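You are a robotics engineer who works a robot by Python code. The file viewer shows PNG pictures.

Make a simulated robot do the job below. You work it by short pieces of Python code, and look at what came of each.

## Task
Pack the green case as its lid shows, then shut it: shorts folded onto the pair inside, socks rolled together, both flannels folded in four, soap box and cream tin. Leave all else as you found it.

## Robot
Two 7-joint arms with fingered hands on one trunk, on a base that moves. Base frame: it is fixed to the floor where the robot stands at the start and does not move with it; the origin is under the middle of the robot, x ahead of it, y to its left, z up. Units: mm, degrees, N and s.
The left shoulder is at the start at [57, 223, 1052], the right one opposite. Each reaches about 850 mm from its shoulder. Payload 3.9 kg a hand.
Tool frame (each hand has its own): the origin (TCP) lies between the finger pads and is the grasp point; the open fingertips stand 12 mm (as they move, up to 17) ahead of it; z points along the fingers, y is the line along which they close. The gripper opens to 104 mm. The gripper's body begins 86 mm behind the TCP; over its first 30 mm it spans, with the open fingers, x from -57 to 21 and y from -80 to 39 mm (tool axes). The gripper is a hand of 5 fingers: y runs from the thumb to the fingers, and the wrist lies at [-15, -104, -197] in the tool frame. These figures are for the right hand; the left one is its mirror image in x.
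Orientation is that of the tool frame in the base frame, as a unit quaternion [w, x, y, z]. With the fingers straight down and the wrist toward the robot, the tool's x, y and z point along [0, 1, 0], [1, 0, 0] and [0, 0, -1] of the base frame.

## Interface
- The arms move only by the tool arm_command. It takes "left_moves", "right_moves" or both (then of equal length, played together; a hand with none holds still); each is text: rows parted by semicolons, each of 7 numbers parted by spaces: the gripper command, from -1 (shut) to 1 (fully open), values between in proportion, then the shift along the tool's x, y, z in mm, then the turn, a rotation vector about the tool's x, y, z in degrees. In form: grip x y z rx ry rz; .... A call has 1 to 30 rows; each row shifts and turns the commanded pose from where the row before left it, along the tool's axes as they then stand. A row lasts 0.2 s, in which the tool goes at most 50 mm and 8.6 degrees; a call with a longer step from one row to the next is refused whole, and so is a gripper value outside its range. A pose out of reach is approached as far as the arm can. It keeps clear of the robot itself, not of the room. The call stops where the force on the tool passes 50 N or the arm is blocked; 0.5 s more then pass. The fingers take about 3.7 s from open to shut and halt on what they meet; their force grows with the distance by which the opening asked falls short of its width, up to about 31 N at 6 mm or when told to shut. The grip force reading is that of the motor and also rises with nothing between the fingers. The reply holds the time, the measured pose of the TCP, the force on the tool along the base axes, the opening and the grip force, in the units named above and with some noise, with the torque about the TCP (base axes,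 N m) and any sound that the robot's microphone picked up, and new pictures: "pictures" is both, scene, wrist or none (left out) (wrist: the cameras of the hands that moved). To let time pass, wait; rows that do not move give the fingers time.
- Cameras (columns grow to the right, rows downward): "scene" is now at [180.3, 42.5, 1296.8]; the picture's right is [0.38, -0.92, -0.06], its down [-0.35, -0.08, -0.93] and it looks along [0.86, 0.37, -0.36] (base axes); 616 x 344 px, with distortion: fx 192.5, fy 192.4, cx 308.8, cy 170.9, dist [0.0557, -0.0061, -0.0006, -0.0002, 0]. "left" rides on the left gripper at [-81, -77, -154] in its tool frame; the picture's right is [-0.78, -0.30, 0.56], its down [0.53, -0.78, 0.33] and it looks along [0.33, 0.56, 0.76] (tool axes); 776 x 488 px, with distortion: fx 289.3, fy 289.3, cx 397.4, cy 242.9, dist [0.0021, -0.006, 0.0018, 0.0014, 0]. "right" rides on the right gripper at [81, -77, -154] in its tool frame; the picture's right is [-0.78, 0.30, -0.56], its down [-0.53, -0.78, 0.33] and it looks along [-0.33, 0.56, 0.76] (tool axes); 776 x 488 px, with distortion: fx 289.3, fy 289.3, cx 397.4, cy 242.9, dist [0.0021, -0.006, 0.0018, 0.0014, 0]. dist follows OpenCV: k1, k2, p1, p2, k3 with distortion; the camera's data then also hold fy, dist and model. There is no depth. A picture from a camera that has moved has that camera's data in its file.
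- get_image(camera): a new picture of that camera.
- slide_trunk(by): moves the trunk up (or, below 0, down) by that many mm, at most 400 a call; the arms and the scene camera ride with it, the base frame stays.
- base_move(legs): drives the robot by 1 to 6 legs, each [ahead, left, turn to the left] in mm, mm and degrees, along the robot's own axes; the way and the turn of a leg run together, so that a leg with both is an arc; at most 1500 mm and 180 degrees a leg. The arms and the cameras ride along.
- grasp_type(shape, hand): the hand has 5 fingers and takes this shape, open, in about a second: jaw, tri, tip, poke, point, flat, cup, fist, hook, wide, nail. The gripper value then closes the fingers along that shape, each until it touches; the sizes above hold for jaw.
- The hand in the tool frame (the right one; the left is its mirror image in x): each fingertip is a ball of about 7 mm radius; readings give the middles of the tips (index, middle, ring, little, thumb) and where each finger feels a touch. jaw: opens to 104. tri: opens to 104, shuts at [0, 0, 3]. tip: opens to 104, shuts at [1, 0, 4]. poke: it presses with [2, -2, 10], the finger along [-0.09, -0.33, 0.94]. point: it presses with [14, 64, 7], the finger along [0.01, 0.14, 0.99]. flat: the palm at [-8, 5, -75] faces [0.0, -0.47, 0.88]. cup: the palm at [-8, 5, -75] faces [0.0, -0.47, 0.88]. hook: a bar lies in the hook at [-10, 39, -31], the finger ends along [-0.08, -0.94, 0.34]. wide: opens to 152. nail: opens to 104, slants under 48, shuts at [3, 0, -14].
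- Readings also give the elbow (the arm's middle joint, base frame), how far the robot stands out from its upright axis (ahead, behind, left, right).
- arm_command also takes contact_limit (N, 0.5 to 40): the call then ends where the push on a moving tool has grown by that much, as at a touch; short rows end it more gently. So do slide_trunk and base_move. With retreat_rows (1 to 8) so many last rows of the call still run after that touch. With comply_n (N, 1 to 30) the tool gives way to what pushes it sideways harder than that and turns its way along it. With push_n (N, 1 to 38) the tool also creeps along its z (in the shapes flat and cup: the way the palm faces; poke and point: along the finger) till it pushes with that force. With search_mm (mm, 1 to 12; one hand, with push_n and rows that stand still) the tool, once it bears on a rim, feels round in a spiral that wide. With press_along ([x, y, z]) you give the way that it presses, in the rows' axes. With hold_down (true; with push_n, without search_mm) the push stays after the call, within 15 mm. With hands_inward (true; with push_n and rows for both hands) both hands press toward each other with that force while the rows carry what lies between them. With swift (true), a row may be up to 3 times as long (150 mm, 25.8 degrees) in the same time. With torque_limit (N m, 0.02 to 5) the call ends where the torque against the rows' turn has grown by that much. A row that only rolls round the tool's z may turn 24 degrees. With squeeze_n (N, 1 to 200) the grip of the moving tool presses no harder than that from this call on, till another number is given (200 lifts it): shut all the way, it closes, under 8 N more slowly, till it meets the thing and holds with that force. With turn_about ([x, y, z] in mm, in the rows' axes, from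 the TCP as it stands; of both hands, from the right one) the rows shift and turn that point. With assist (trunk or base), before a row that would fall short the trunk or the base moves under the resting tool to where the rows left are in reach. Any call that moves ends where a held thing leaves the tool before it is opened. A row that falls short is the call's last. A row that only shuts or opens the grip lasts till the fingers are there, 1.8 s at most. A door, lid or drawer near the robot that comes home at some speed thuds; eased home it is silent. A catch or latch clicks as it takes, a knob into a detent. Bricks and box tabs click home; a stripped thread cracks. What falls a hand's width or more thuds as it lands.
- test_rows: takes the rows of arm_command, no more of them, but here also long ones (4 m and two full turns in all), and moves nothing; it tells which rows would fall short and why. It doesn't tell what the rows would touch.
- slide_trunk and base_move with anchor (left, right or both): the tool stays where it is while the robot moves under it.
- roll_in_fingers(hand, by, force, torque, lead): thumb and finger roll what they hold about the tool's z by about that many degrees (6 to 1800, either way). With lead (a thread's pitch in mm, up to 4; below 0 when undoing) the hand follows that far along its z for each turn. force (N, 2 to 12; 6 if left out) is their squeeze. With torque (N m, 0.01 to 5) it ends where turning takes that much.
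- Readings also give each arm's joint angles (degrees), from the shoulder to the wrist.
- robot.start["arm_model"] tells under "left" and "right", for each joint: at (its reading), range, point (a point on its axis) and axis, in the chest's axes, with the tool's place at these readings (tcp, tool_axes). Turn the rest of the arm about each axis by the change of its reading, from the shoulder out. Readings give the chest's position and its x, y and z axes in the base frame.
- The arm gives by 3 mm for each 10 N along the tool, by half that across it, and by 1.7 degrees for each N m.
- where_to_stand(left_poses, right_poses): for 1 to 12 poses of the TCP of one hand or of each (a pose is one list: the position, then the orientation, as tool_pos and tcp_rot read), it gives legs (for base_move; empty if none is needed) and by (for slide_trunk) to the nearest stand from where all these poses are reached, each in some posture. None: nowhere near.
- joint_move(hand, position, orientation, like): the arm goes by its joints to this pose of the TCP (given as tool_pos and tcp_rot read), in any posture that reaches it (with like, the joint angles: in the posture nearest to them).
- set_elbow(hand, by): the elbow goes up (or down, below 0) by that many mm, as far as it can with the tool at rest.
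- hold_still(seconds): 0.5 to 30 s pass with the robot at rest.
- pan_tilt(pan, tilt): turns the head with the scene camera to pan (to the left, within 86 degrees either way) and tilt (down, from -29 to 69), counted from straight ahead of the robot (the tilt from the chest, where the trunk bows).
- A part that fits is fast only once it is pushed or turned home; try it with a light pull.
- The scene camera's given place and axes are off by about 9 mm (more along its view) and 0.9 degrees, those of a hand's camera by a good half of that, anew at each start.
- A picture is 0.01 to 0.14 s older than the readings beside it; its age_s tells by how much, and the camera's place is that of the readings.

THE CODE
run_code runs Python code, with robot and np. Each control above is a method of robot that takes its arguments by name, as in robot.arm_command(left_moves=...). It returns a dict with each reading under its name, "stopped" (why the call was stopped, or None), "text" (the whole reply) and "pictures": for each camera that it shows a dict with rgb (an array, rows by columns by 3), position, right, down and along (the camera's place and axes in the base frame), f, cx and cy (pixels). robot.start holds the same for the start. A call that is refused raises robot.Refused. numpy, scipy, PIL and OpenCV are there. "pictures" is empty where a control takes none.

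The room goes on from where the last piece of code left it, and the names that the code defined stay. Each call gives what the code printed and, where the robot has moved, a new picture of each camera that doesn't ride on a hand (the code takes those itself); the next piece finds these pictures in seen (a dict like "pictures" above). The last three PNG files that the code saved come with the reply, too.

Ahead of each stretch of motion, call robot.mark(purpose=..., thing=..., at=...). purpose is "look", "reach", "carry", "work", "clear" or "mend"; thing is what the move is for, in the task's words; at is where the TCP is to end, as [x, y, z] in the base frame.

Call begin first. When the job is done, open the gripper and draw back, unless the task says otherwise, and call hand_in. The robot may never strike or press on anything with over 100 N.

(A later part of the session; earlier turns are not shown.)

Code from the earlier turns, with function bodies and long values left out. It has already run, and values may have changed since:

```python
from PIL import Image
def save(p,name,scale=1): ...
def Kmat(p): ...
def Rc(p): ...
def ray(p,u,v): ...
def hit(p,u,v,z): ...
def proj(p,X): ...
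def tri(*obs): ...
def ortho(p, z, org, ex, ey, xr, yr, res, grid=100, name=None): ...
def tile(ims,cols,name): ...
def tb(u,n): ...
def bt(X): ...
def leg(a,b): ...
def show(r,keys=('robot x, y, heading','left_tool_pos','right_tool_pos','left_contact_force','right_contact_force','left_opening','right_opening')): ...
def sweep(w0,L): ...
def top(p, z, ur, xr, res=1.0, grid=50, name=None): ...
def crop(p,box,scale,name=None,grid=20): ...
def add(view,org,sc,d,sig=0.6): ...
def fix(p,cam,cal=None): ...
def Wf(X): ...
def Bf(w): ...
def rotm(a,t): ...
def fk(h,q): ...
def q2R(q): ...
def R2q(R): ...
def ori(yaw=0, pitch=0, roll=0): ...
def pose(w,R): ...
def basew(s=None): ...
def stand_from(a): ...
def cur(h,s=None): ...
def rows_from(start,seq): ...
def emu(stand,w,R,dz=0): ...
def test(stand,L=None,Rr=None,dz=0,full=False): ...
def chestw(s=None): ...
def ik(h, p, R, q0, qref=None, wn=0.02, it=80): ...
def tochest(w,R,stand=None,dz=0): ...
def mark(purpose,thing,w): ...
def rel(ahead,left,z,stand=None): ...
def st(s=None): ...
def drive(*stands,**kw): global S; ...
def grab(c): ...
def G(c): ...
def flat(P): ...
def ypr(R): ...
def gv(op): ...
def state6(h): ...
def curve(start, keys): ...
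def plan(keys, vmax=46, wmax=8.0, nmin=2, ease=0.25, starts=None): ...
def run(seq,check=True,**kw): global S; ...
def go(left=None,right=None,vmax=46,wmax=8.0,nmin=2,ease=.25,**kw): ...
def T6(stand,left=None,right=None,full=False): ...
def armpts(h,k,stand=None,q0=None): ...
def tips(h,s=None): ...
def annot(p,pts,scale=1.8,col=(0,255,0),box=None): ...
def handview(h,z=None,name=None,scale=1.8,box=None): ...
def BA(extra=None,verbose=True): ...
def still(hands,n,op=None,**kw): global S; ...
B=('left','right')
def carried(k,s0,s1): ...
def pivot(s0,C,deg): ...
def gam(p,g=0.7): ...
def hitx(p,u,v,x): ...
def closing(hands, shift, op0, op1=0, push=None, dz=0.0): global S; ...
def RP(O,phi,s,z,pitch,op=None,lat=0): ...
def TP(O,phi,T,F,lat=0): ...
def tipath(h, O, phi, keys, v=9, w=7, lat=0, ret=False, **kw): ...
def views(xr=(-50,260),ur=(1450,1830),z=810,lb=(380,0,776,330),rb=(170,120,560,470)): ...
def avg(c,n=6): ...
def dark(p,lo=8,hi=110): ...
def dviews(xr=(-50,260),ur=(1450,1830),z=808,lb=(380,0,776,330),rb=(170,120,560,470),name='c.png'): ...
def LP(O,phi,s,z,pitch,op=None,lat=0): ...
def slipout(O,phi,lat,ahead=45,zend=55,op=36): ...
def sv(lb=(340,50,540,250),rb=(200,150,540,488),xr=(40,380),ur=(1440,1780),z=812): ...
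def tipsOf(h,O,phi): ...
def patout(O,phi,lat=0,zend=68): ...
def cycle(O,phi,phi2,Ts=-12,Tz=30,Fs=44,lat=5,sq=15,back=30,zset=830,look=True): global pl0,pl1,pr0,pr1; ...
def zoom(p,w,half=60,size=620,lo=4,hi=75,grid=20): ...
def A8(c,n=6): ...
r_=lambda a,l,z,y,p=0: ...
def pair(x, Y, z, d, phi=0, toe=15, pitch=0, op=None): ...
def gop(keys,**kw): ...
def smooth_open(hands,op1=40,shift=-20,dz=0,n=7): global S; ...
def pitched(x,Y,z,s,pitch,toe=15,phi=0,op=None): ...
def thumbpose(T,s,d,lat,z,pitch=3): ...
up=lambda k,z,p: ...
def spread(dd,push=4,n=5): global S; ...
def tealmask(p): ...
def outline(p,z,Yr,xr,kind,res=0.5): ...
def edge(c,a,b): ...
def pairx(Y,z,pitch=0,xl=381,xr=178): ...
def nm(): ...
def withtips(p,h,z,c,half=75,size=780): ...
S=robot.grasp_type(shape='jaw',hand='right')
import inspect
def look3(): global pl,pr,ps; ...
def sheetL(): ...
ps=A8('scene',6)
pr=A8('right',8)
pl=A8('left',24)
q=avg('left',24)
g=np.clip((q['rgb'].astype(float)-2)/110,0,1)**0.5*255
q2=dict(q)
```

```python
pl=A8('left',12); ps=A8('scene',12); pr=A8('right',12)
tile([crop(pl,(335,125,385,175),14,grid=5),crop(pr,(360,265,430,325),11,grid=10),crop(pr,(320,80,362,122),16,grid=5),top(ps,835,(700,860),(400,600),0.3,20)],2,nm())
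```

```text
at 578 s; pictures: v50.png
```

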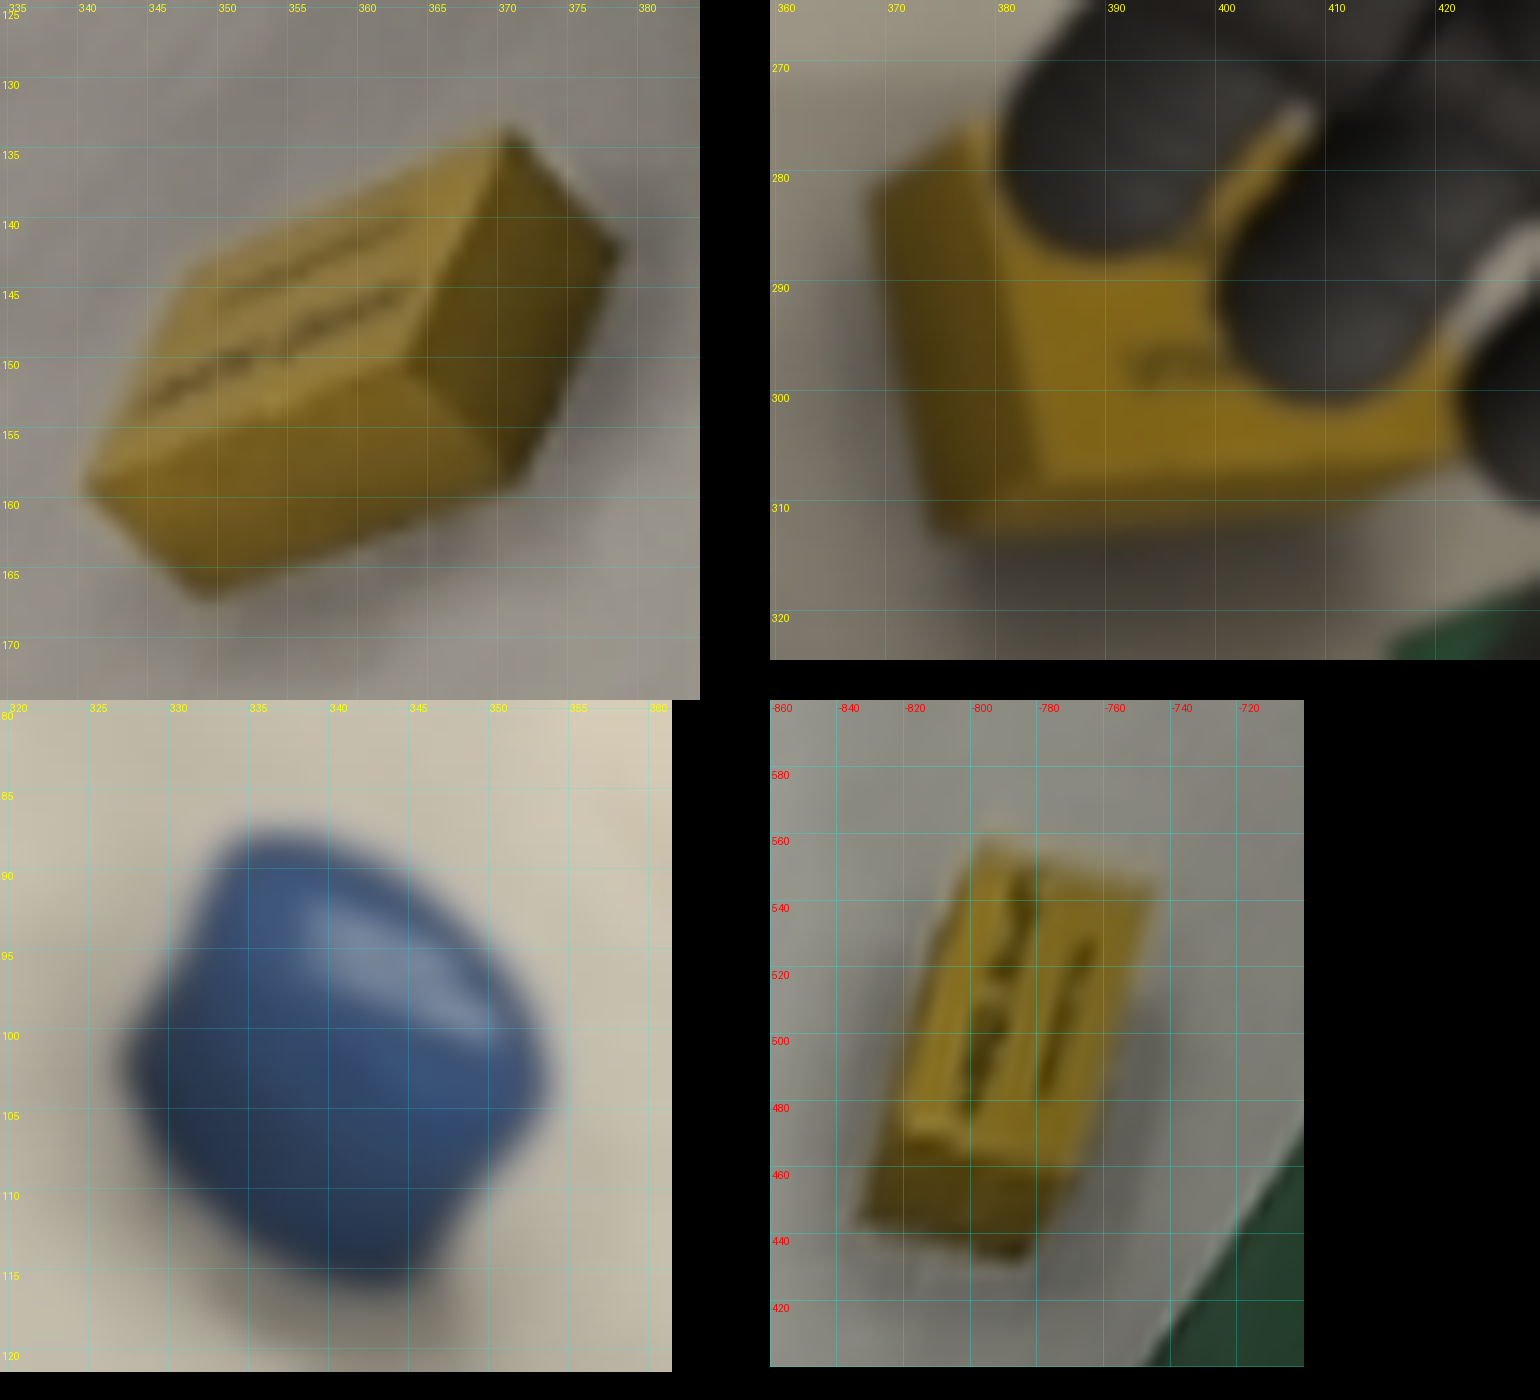

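```python
from scipy.optimize import least_squares
def boxc(v,sx,sy,sz):
    x,Y,a,L,Wd,H=v; c,s=np.cos(np.radians(a)),np.sin(np.radians(a))
    return np.array([x+c*sx*L/2-s*sy*Wd/2,Y+s*sx*L/2+c*sy*Wd/2,800+H*sz])
OL=[((-1,-1,1),(371,133.3)),((-1,-1,0),(379.2,141.7)),((-1,1,0),(371.7,159)),((-1,1,1),(363.3,151)),((1,1,1),(340,159.2)),((1,1,0),(348.8,167.7)),((1,-1,1),(347.6,143.5))]
OR=[((-1,1,0),(368,281.5)),((-1,1,1),(378,275.5)),((-1,-1,0),(374,314)),((-1,-1,1),(384.7,308.5))]
OS=[((1,1,1),(370.5,133.5)),((1,-1,1),(384,135.5)),((-1,-1,1),(382.8,150.2)),((-1,1,1),(368.8,148.3)),((-1,1,0),(367,153.2)),((-1,-1,0),(380.6,155.4))]
for n,p,O in (('l',pl,OL),('s',ps,OS)):
    r=least_squares(lambda v:np.concatenate([proj(p,Bf(boxc(v,*c)))[0]-uv for c,uv in O]),[510,785,-15,90,55,35]); print(n,r.x.round(1),np.abs(r.fun).max().round(2))
r=least_squares(lambda v:np.concatenate([proj(pr,Bf(boxc([*v[:3],88,v[3],v[4]],*c)))[0]-uv for c,uv in OR]),[510,785,-15,55,35]); print('r',r.x.round(1),np.abs(r.fun).max().round(2))
print('tin',[ (Wf(X).round(),e.round(1)) for X,e in [tri((pr,340.5,102),(ps,269.3,129.3))]], Wf(hit(ps,269.3,129.3,820)).round(),Wf(hit(pr,340.5,102,820)).round())
print('case corner bottom',Wf(hit(ps,392,162,800)).round(),Wf(hit(pl,391.5,126,800)).round(),'top',Wf(hit(ps,401,144.5,898)).round())
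tile([crop(dark(pl,4,200),(250,0,420,140),6,grid=10),crop(dark(ps,4,200),(380,0,500,170),5,grid=10)],2,nm())
```

```text
l [514.7 781.6 -16.2  90.   56.6  30.8] 0.59
s [513.7 780.6 -15.2  90.6  55.2  30.3] 0.32
r [513.4 779.5 -16.9  56.9  30.1] 0.28
tin [(array([ 611., 1243.,  816.]), array([1.2, 1.2]))] [ 604. 1241.  820.] [ 608. 1238.  820.]
case corner bottom [428. 729. 800.] [429. 729. 800.] top [428. 731. 898.]
at 578 s; pictures: none, as the robot has not moved
```

```python
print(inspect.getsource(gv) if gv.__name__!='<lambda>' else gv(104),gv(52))
RO=[-16,3,-16]; Rz=ori(*RO)[:,2]; Rx=ori(*RO)[:,0]
gR=np.array([514,781,816.])+Rx*3
preR=gR-Rz*75
KR=[[380,835,1005,12,8,-8,104],[*preR,*RO,104]]
LO=[-6,15,0]; Lz=ori(*LO)[:,2]; gL=np.array([610,1242,822.]); preL=gL-Lz*75
KL=[[430,1270,950,-35,14,0,86],[*preL,*LO,86]]
print(preR,preL); print(T6(None,KL+[[*gL,*LO]],KR+[[*gR,*RO]],True))
for k in KR: print(armpts('right',k))
```

```text
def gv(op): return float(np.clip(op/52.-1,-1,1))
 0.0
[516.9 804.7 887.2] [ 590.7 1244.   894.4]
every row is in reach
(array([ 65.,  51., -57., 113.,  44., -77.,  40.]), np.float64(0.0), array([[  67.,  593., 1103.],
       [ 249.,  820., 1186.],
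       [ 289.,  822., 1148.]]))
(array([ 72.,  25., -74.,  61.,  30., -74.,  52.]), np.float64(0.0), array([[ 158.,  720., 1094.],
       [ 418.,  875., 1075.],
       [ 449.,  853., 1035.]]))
at 578 s; pictures: scene
```

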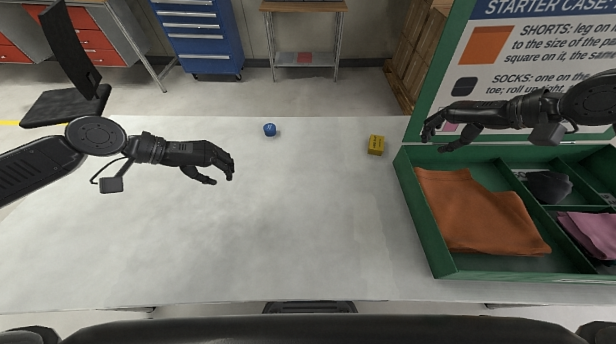

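```python
mark('reach','soap box and cream tin',gR)
ok=go(left=KL,right=KR,vmax=44,wmax=7); st(); print(tips('right').round()); print(tips('left').round())
pl=A8('left',8); ps=A8('scene',4); pr=A8('right',8)
tile([Image.fromarray(dark(pl,4,230)['rgb']),Image.fromarray(dark(pr,4,230)['rgb']),top(pl,835,(1180,1300),(540,670),0.18,10),top(pr,830.5,(720,850),(450,580),0.18,10)],2,nm())
```

```text
t 582.0 stopped: None base [-148.8 1065.6    0.3] chest [-169.7 1059.2 1190.8] trunk [-305.0, 86.0]
  left [ 590.2 1243.4  894.7] ypr [-6. 15. -0.] F [ 0.   0.1 -0.4] open 86.1 gf 0.0 q [70, 22, -67, 51, 41, -40, 31] elb [ 157. 1387. 1081.]
  right [516.9 802.9 886.7] ypr [-16.3   2.8 -15.9] F [ 0.1  0.8 -0.2] open 98.0 gf 0.1 q [69, 24, -67, 62, 25, -77, 49] elb [ 153.  721. 1078.]
  + left joints allow a turn about the tool's z of : [10.0, -60.0]
  + right joints allow a turn about the tool's z of : [50.0, -70.0]
  + stops so far : 1
[[570. 792. 884.]
 [571. 775. 888.]
 [566. 761. 896.]
 [557. 753. 919.]
 [460. 819. 882.]]
[[ 638. 1232.  904.]
 [ 640. 1248.  904.]
 [ 641. 1266.  908.]
 [ 639. 1281.  922.]
 [ 542. 1248.  879.]]
at 582 s; pictures: scene, v52.png
```

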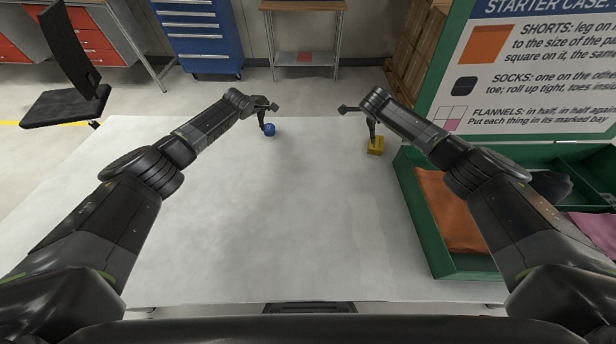

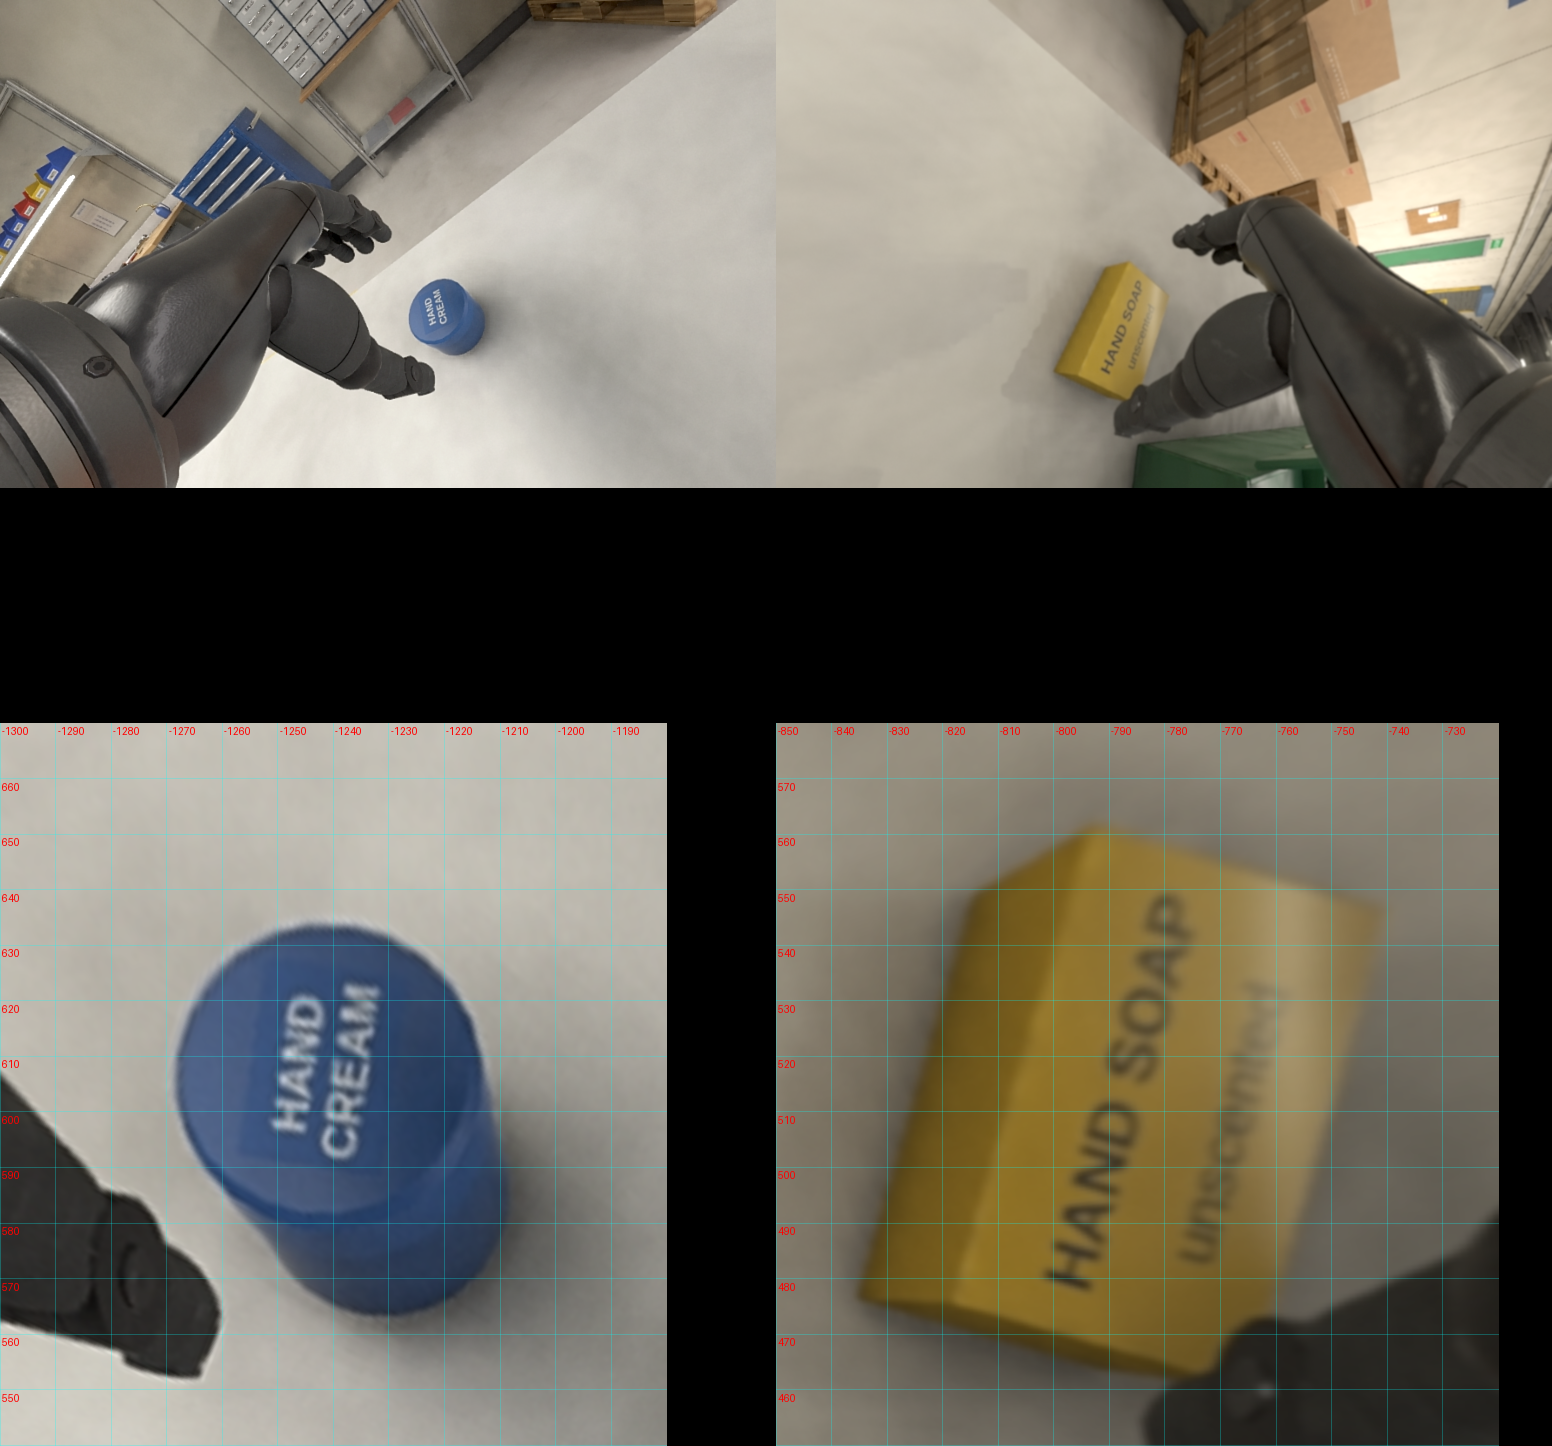

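```python
gR=np.array([511.3,779,816.5])+np.array([np.sin(np.radians(16)),np.cos(np.radians(16)),0])*4
LO=[-6,10,0]; gL=np.array([606.5,1240,821.5]); Lz=ori(*LO)[:,2]
KR=[[*(gR-Rz*40),*RO,104],[*gR,*RO,104]]
KL=[[*(gL-Lz*35),-6,12,0,74],[*gL,*LO,74]]
print(T6(None,KL,KR,True))
ok=go(left=KL,right=KR,vmax=16,wmax=6,contact_limit=4); st(); print(tips('right').round()); print(tips('left').round())
pl=A8('left',4); pr=A8('right',4)
tile([crop(pl,(280,180,520,420),3.4,grid=0),crop(pr,(280,180,540,440),3.2,grid=0)],2,nm())
```

```text
every row is in reach
t 586.3 stopped: None base [-148.8 1065.6    0.3] chest [-169.8 1058.9 1191.1] trunk [-305.0, 86.0]
  left [ 606.4 1239.4  822.2] ypr [-6.2 10.3  0.1] F [ 0.1  0.4 -0.4] open 75.1 gf 0.1 q [72, 3, -62, 10, 60, -28, 0] elb [ 178. 1283. 1088.]
  right [513.4 782.6 816.5] ypr [-15.8   3.2 -15.7] F [0.4 0.3 0.8] open 98.8 gf 0.1 q [64, 24, -70, 57, 23, -67, 52] elb [ 142.  719. 1054.]
  + right_touch : [[7.9, 44.4, -16.4], None, None, None, [2.7, -45.4, -20.5]]
  + left joints allow a turn about the tool's z of : [0.0, -10.0]
  + right joints allow a turn about the tool's z of : [40.0, -70.0]
  + stops so far : 1
[[573. 772. 816.]
 [568. 755. 819.]
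 [563. 741. 826.]
 [554. 733. 849.]
 [456. 799. 811.]]
[[ 649. 1229.  826.]
 [ 651. 1247.  826.]
 [ 654. 1261.  831.]
 [ 653. 1277.  844.]
 [ 564. 1244.  811.]]
at 586 s; pictures: scene, v53.png
```

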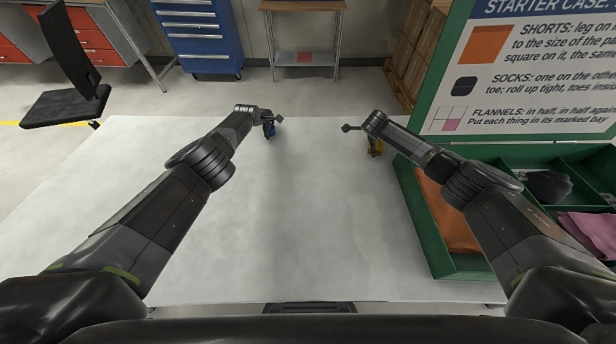

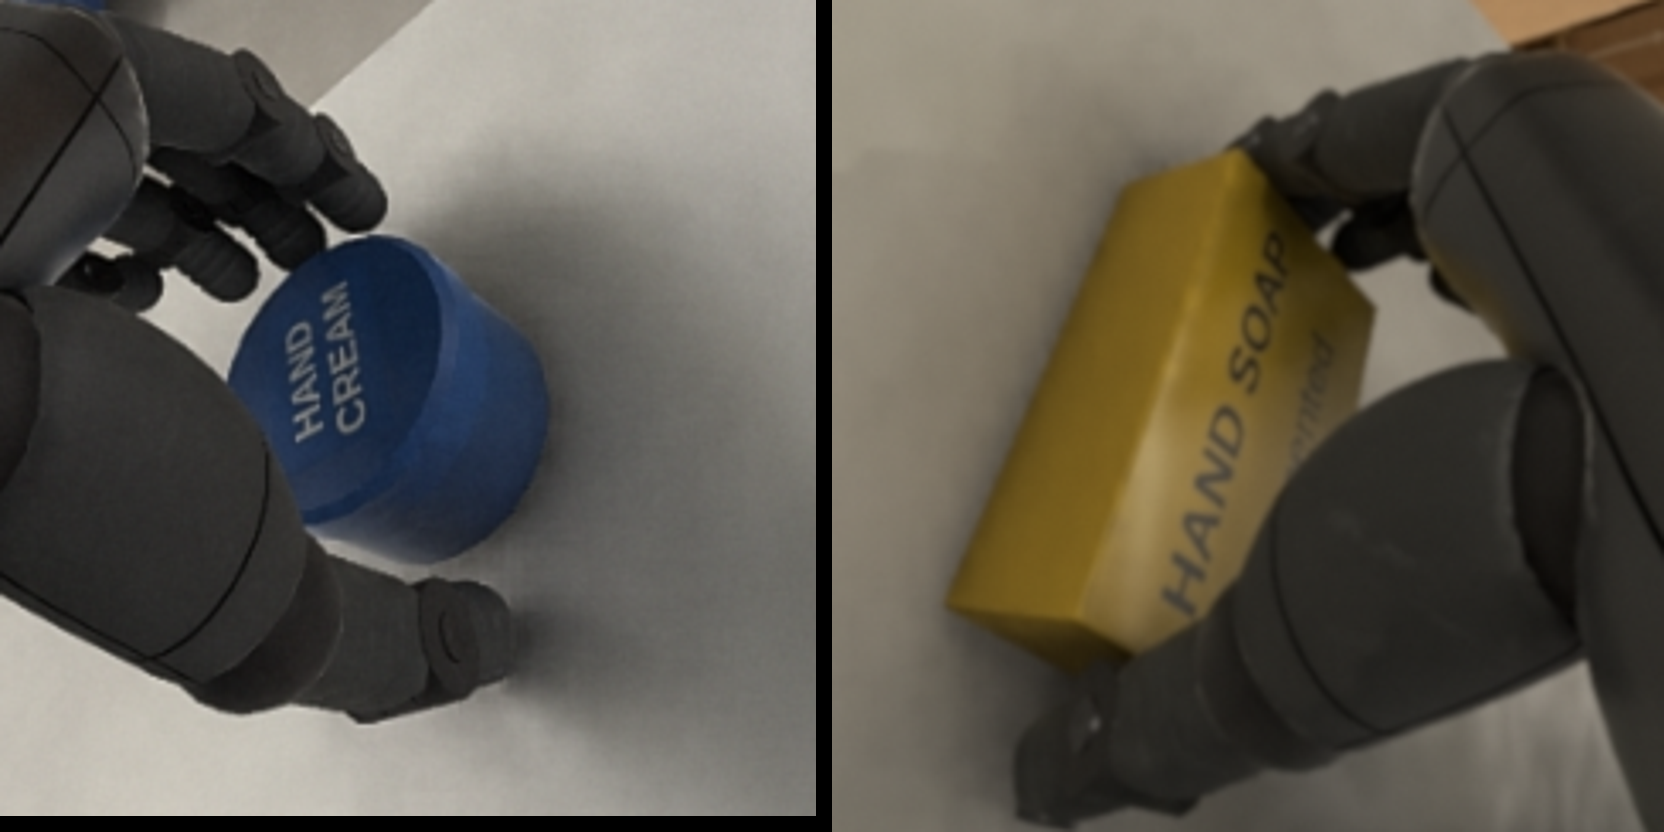

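```python
still(B,3,op=0,squeeze_n=8); st(); print(tips('right').round()); print(tips('left').round())
```

```text
t 588.7 stopped: None base [-148.8 1065.6    0.3] chest [-169.9 1058.9 1191.1] trunk [-305.0, 86.0]
  left [ 605.7 1239.7  821.6] ypr [-6.2 10.2  0.2] F [ 0.3 -0.1 -0.2] open 45.4 gf 7.8 q [71, 4, -62, 12, 59, -28, 2] elb [ 178. 1286. 1086.]
  right [513.3 782.7 816.7] ypr [-15.7   3.3 -15.8] F [-0.1  0.9  1.3] open 89.1 gf 7.8 q [64, 24, -70, 57, 23, -67, 52] elb [ 142.  719. 1054.]
  + left_mean force : [-0.28, -0.05, -0.2]
  + left_touch : [[-4.4, 26.3, 1.4], [10.3, 24.6, 2.0], None, None, [1.7, -28.3, 4.6]]
  + right_mean force : [0.25, -0.55, 1.44]
  + right_touch : [[7.7, 45.1, -15.9], [-11.5, 44.1, 4.1], [-27.1, 44.0, 0.5], None, [2.0, -44.9, -19.8]]
  + left joints allow a turn about the tool's z of : [0.0, -10.0]
  + right joints allow a turn about the tool's z of : [40.0, -70.0]
  + stops so far : 1
[[567. 772. 815.]
 [558. 758. 819.]
 [552. 744. 827.]
 [548. 734. 844.]
 [462. 796. 811.]]
[[ 635. 1231.  822.]
 [ 637. 1248.  824.]
 [ 631. 1264.  826.]
 [ 634. 1280.  839.]
 [ 574. 1244.  813.]]
at 589 s; pictures: scene
```

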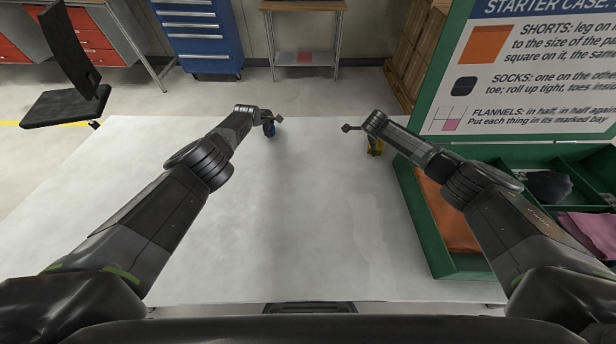

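```python
SP=[-250,220,0]
oR=state6('right')[3:]; 
pR=[185,108,821,0,3.3,-15.8]; pT=[335,110,826,-10,10.2,0]
print(armpts('right',pR,SP)); print(armpts('left',pT,SP))
b=list(basew())
cR=carried([185,108,975,0,3.3,-15.8],SP,b); cL=carried([260,450,990,-10,10.2,0],SP,b); print(np.round(cR),np.round(cL))
KR=[[513,797,870,-15.7,3.3,-15.8],[440,875,955,-10,3.3,-15.8],cR]
KL=[[598,1241,870,-6,10.2,0],[500,1265,965,-8,10.2,0],cL]
print(T6(None,KL,KR,True))
mark('carry','soap box and cream tin',cR[:3])
ok=go(left=KL,right=KR,vmax=36,wmax=7); st()
pl=A8('left',4); pr=A8('right',4)
tile([crop(pl,(280,180,520,420),3.4,grid=0),crop(pr,(280,180,540,440),3.2,grid=0)],2,nm())
```

```text
(array([ 51.,  28., -79., 112.,  10., -98.,  69.]), np.float64(0.0), array([[  -4., -146.,  998.],
       [  70.,  147., 1009.],
       [ 105.,  135.,  968.]]))
(array([ 55.,  -2., -68.,  65.,   9., -63.,  58.]), np.float64(0.0), array([[  36.,  402., 1002.],
       [ 202.,  149., 1002.],
       [ 242.,  142.,  964.]]))
[287. 956. 975.   0.   3. -16.] [ 360. 1299.  990.  -10.   10.    0.]
every row is in reach
t 592.4 stopped: None base [-148.8 1065.6    0.3] chest [-171.3 1060.4 1190.7] trunk [-305.0, 86.0]
  left [ 360.8 1298.4  991.3] ypr [-9.3 10.1 -0.1] F [ 0.2 -0.  -1.4] open 45.1 gf 8.6 q [62, 60, -58, 117, 47, -67, 46] elb [  28. 1557. 1111.]
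  right [287.3 957.1 974.8] ypr [  0.    3.  -15.9] F [ 0.5  0.9 -1.8] open 89.9 gf 7.4 q [71, 28, -74, 121, 33, -113, 70] elb [ 150.  702. 1092.]
  + left_touch : [[-4.6, 26.2, 2.0], [9.6, 26.0, 2.1], None, None, [0.4, -27.9, 4.4]]
  + right_touch : [[7.8, 45.6, -14.8], [-10.8, 43.9, 4.1], [-27.3, 43.2, 0.1], None, [0.9, -45.2, -17.7]]
  + left joints allow a turn about the tool's z of : [200.0, -130.0]
  + right joints allow a turn about the tool's z of : [90.0, -240.0]
  + stops so far : 1
at 592 s; pictures: scene, v54.png
```

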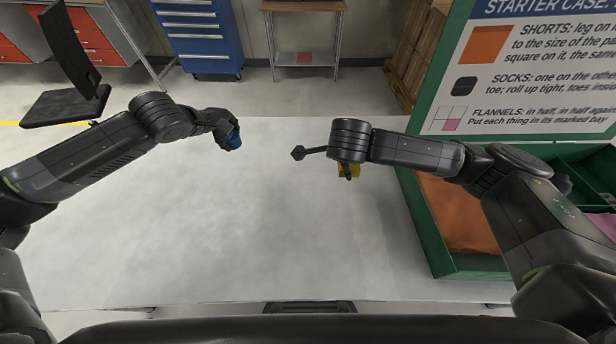

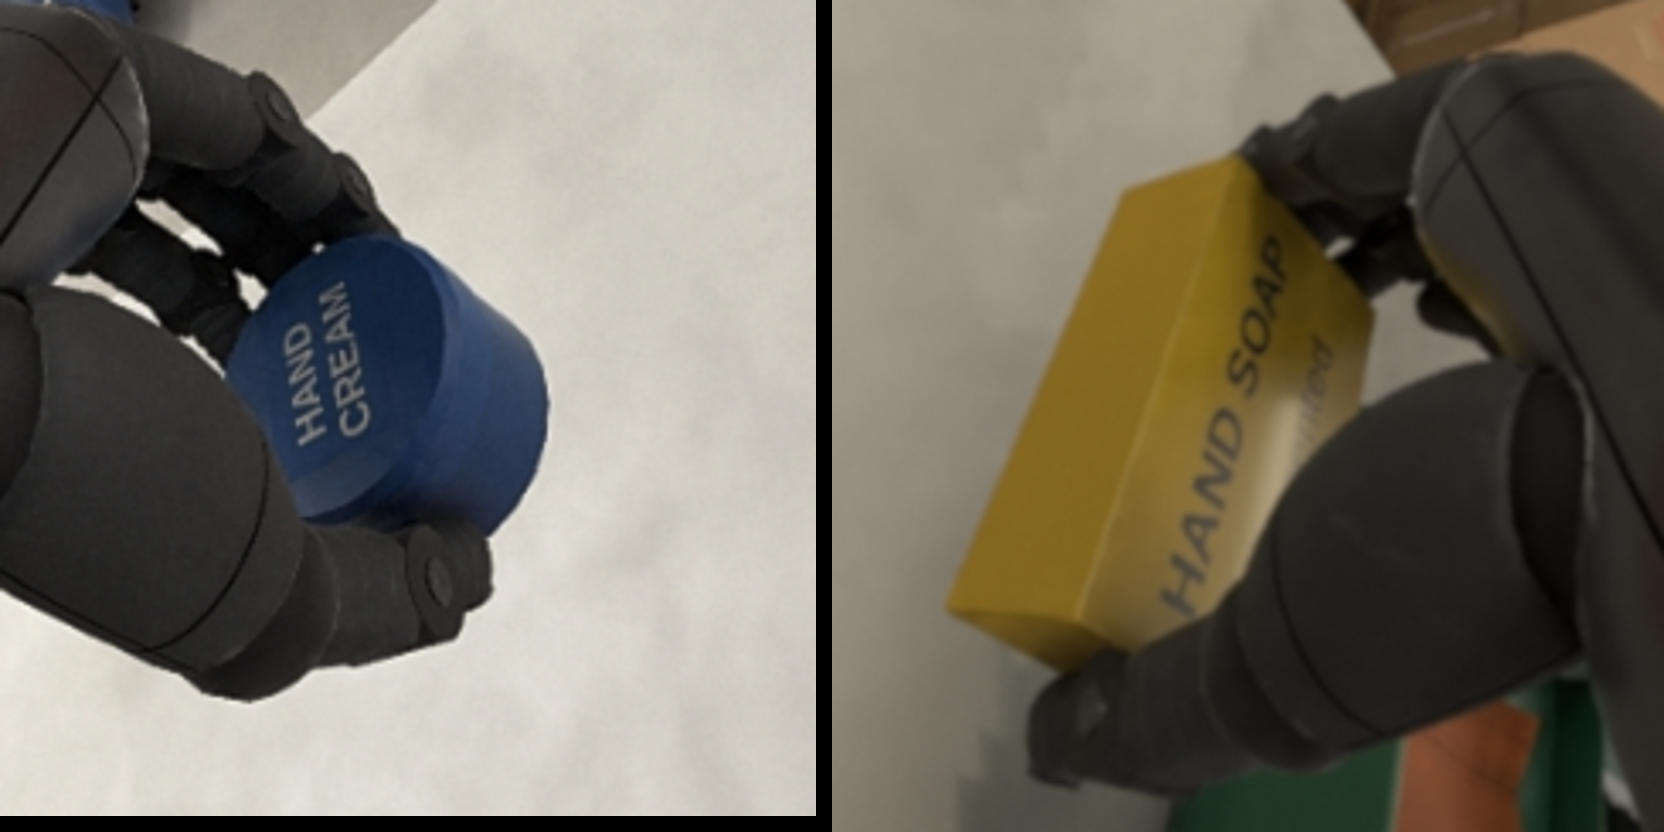

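```python
mark('carry','soap box and cream tin',[185,108,975])
drive(SP); print(S['stopped']); st()
look3()
tile([Image.fromarray(dark(pl,4,200)['rgb']),Image.fromarray(dark(pr,4,200)['rgb']),top(dark(ps,4,160),898,(0,400),(-20,460),0.6,50),top(dark(pr,4,160),838,(0,400),(-20,460),0.6,50)],2,nm())
```

```text
None
t 596.8 stopped: None base [-249.9  218.3    0. ] chest [-273.6  217.1 1190.7] trunk [-305.0, 86.0]
  left [259.4 454.8 991.9] ypr [-9.4 10.1  0.1] F [ 0.  -0.4 -1.1] open 45.4 gf 8.7 q [62, 60, -58, 117, 47, -67, 46] elb [ -72.  715. 1111.]
  right [185.2 113.2 974.5] ypr [  0.    3.2 -15.8] F [ 0.1  0.5 -1.3] open 92.9 gf 7.6 q [71, 28, -74, 121, 33, -113, 70] elb [  48. -141. 1092.]
  + left_touch : [[-5.1, 25.0, 2.0], [9.2, 24.7, 2.2], None, None, [-0.3, -28.4, 4.3]]
  + right_touch : [[8.0, 44.1, -15.9], [-11.0, 42.9, 4.3], [-26.7, 43.2, -0.1], None, [2.5, -45.7, -18.2]]
  + stops so far : 1
at 597 s; pictures: scene, v55.png
```

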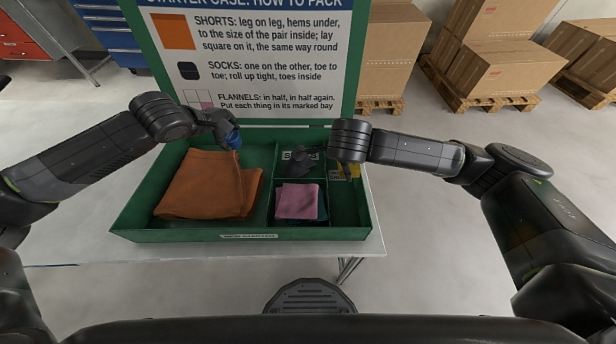

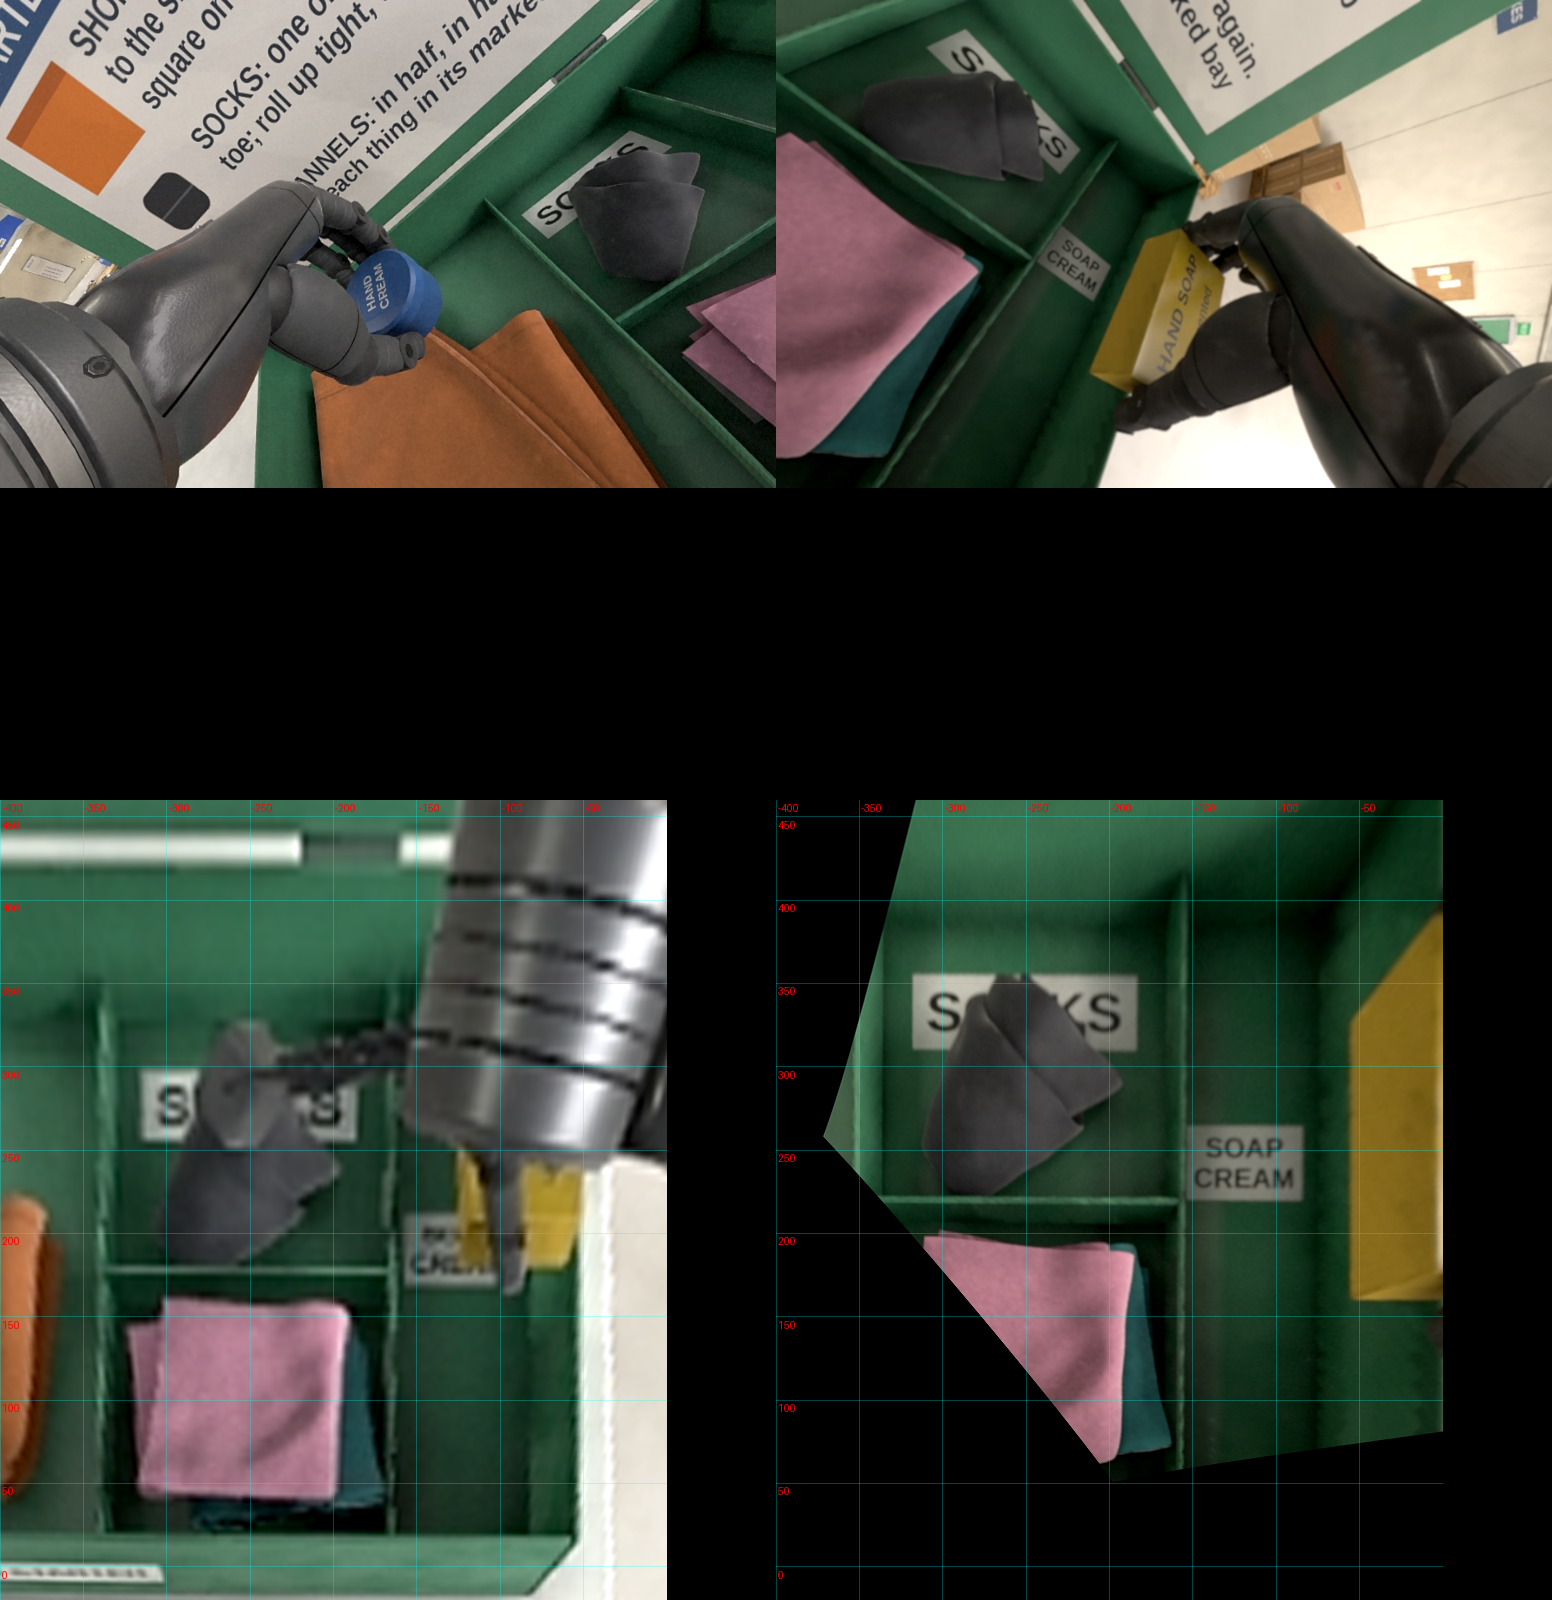

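```python
mark('carry','soap box',[185,114,821])
O=[0,3.2,-15.8]
ok=go(right=[[185,116,900,*O],[185,114,842,*O]],vmax=30,wmax=6); st()
if ok:
    ok=go(right=[[185,114,818,*O]],vmax=5,wmax=6,contact_limit=2.5); st(); print(tips('right').round())
pr=A8('right',4); pl=A8('left',4)
tile([Image.fromarray(dark(pr,4,160)['rgb']),Image.fromarray(dark(pl,4,200)['rgb'])],2,nm())
```

```text
t 598.8 stopped: None base [-252.3  218.5   -0.2] chest [-272.8  219.7 1190. ] trunk [-305.0, 86.0]
  left [259.9 457.2 991.2] ypr [-9.4 10.1 -0.1] F [ 0.4  0.  -1.2] open 45.6 gf 8.1 q [62, 60, -58, 117, 47, -67, 46] elb [ -72.  716. 1111.]
  right [185.3 115.6 842. ] ypr [  0.    3.1 -15.9] F [ 0.2  0.7 -1.7] open 92.1 gf 7.8 q [63, 29, -88, 114, 20, -98, 77] elb [  25. -145. 1047.]
  + left_touch : [[-3.4, 25.5, 2.7], [10.5, 25.0, 2.1], None, None, [0.5, -28.1, 3.9]]
  + right_touch : [[7.6, 45.5, -15.0], [-11.4, 42.7, 4.4], [-28.0, 44.0, 0.2], None, [1.4, -44.4, -19.3]]
  + right joints allow a turn about the tool's z of : [90.0, -240.0]
  + stops so far : 1
STOPPED stopped in row 7 (right hand): the force on the tool changed by as much as was asked; the commanded pose now lies on the row's line, as far along as the tool got
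t 600.7 stopped: stopped in row 7 (right hand): the force on the tool changed by as much as was asked; the commanded pose now lies on the row's line, as far along as the tool got base [-252.3  218.5   -0.2] chest [-272.7  219.8 1190. ] trunk [-304.0, 87.0]
  left [260.  457.1 991. ] ypr [-9.4 10.1 -0.1] F [ 0.2 -0.1 -1.1] open 45.4 gf 8.3 q [62, 60, -58, 117, 47, -67, 46] elb [ -72.  716. 1111.]
  right [185.2 113.3 823.2] ypr [  0.    3.1 -15.9] F [-0.   0.4 -0.9] open 93.7 gf 8.3 q [61, 29, -89, 112, 18, -96, 78] elb [  20. -146. 1038.]
  + left_touch : [[-4.6, 24.9, 2.1], [9.2, 24.1, 1.9], None, None, [-0.6, -27.6, 4.3]]
  + right_touch : [[6.5, 45.6, -14.6], [-11.1, 44.3, 3.5], [-26.5, 43.8, 0.3], None, [3.0, -45.2, -19.3]]
  + right joints allow a turn about the tool's z of : [90.0, -240.0]
  + stops so far : 1
  + stopped in row 7 (right hand) : the force on the tool changed by as much as was asked; the commanded pose now lies on the row's line, as far along as the tool got
[[242. 117. 822.]
 [235. 101. 825.]
 [234.  87. 832.]
 [232.  76. 850.]
 [128. 113. 818.]]
at 601 s; pictures: scene, v56.png
```

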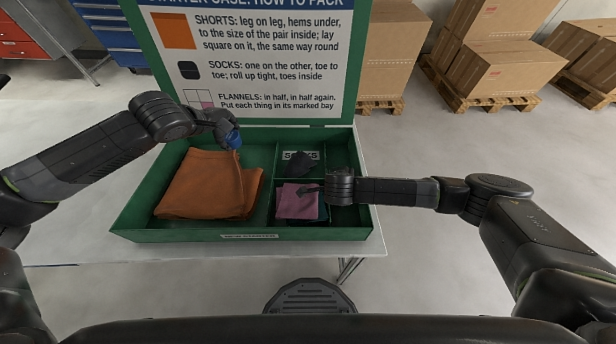

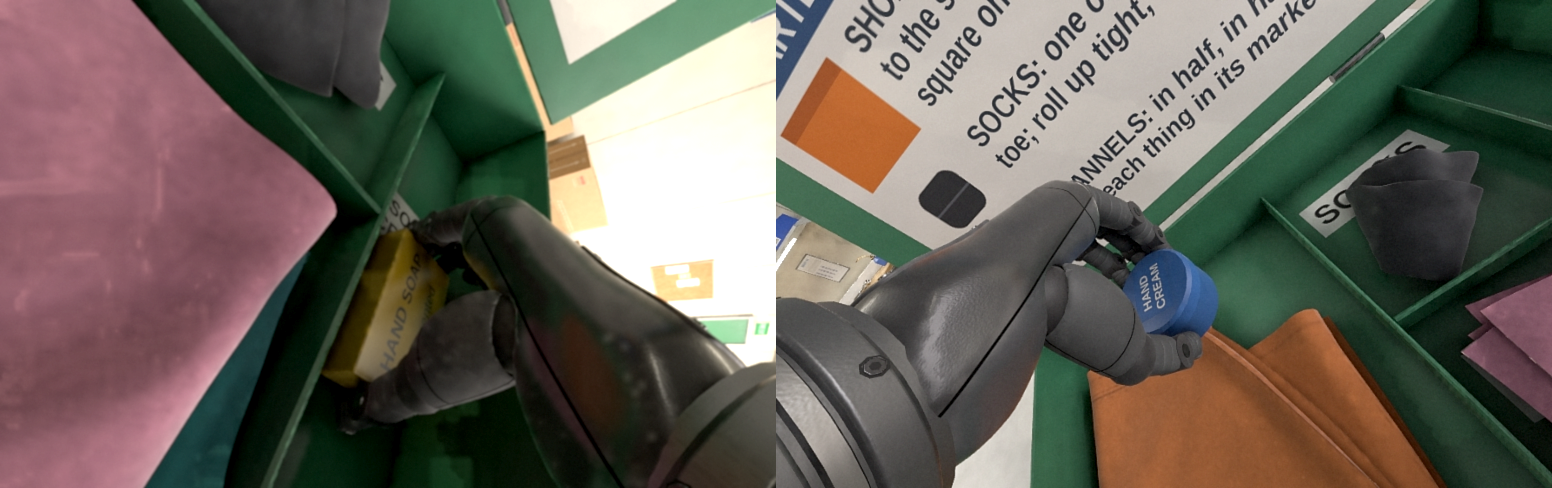

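```python
mark('clear','soap box',[185,120,935])
still(['right'],2,op=104); st()
ok=go(right=[[185,116,850,*O,104],[185,120,935,*O,104]],vmax=26,wmax=6); st()
pr=A8('right',6); pl=A8('left',8); ps=A8('scene',4)
tile([Image.fromarray(dark(pr,4,160)['rgb']),zoom(pl,[295,260,835],90,800,4,110),zoom(pr,[295,260,835],110,800,4,110),top(dark(pr,4,160),835,(30,200),(80,430),0.45,50)],2,nm())
```

```text
t 602.3 stopped: None base [-252.3  218.5   -0.2] chest [-273.   219.8 1190. ] trunk [-304.0, 87.0]
  left [259.8 457.1 991.2] ypr [-9.4 10.1 -0.1] F [-0.  -0.1 -1. ] open 45.6 gf 7.8 q [62, 60, -58, 117, 47, -67, 46] elb [ -72.  716. 1111.]
  right [185.2 112.9 823.2] ypr [  0.    3.1 -16. ] F [ 0.1  0.5 -0.3] open 94.8 gf 0.1 q [61, 29, -89, 112, 18, -96, 78] elb [  20. -146. 1038.]
  + left_mean force : [-0.18, 0.12, -1.06]
  + left_touch : [[-4.7, 25.6, 2.6], [9.4, 25.5, 1.8], None, None, [0.2, -28.2, 3.5]]
  + right_mean force : [0.21, -0.41, -0.54]
  + right joints allow a turn about the tool's z of : [90.0, -240.0]
  + stops so far : 1
t 604.1 stopped: None base [-252.3  218.5   -0.2] chest [-273.   219.9 1190.1] trunk [-304.0, 87.0]
  left [259.8 457.1 991.2] ypr [-9.4 10.1 -0.1] F [ 0.1  0.2 -1. ] open 45.6 gf 8.1 q [62, 60, -58, 117, 47, -67, 46] elb [ -72.  716. 1111.]
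  right [183.8 119.9 935.5] ypr [  0.    3.1 -15.9] F [ 0.2  0.7 -0.4] open 96.7 gf 0.1 q [70, 28, -80, 120, 30, -109, 74] elb [  44. -141. 1084.]
  + left_touch : [[-4.5, 24.7, 2.7], [10.1, 24.6, 2.0], None, None, [1.9, -27.9, 4.3]]
  + right joints allow a turn about the tool's z of : [90.0, -240.0]
  + stops so far : 1
at 607 s; pictures: scene, v57.png
```

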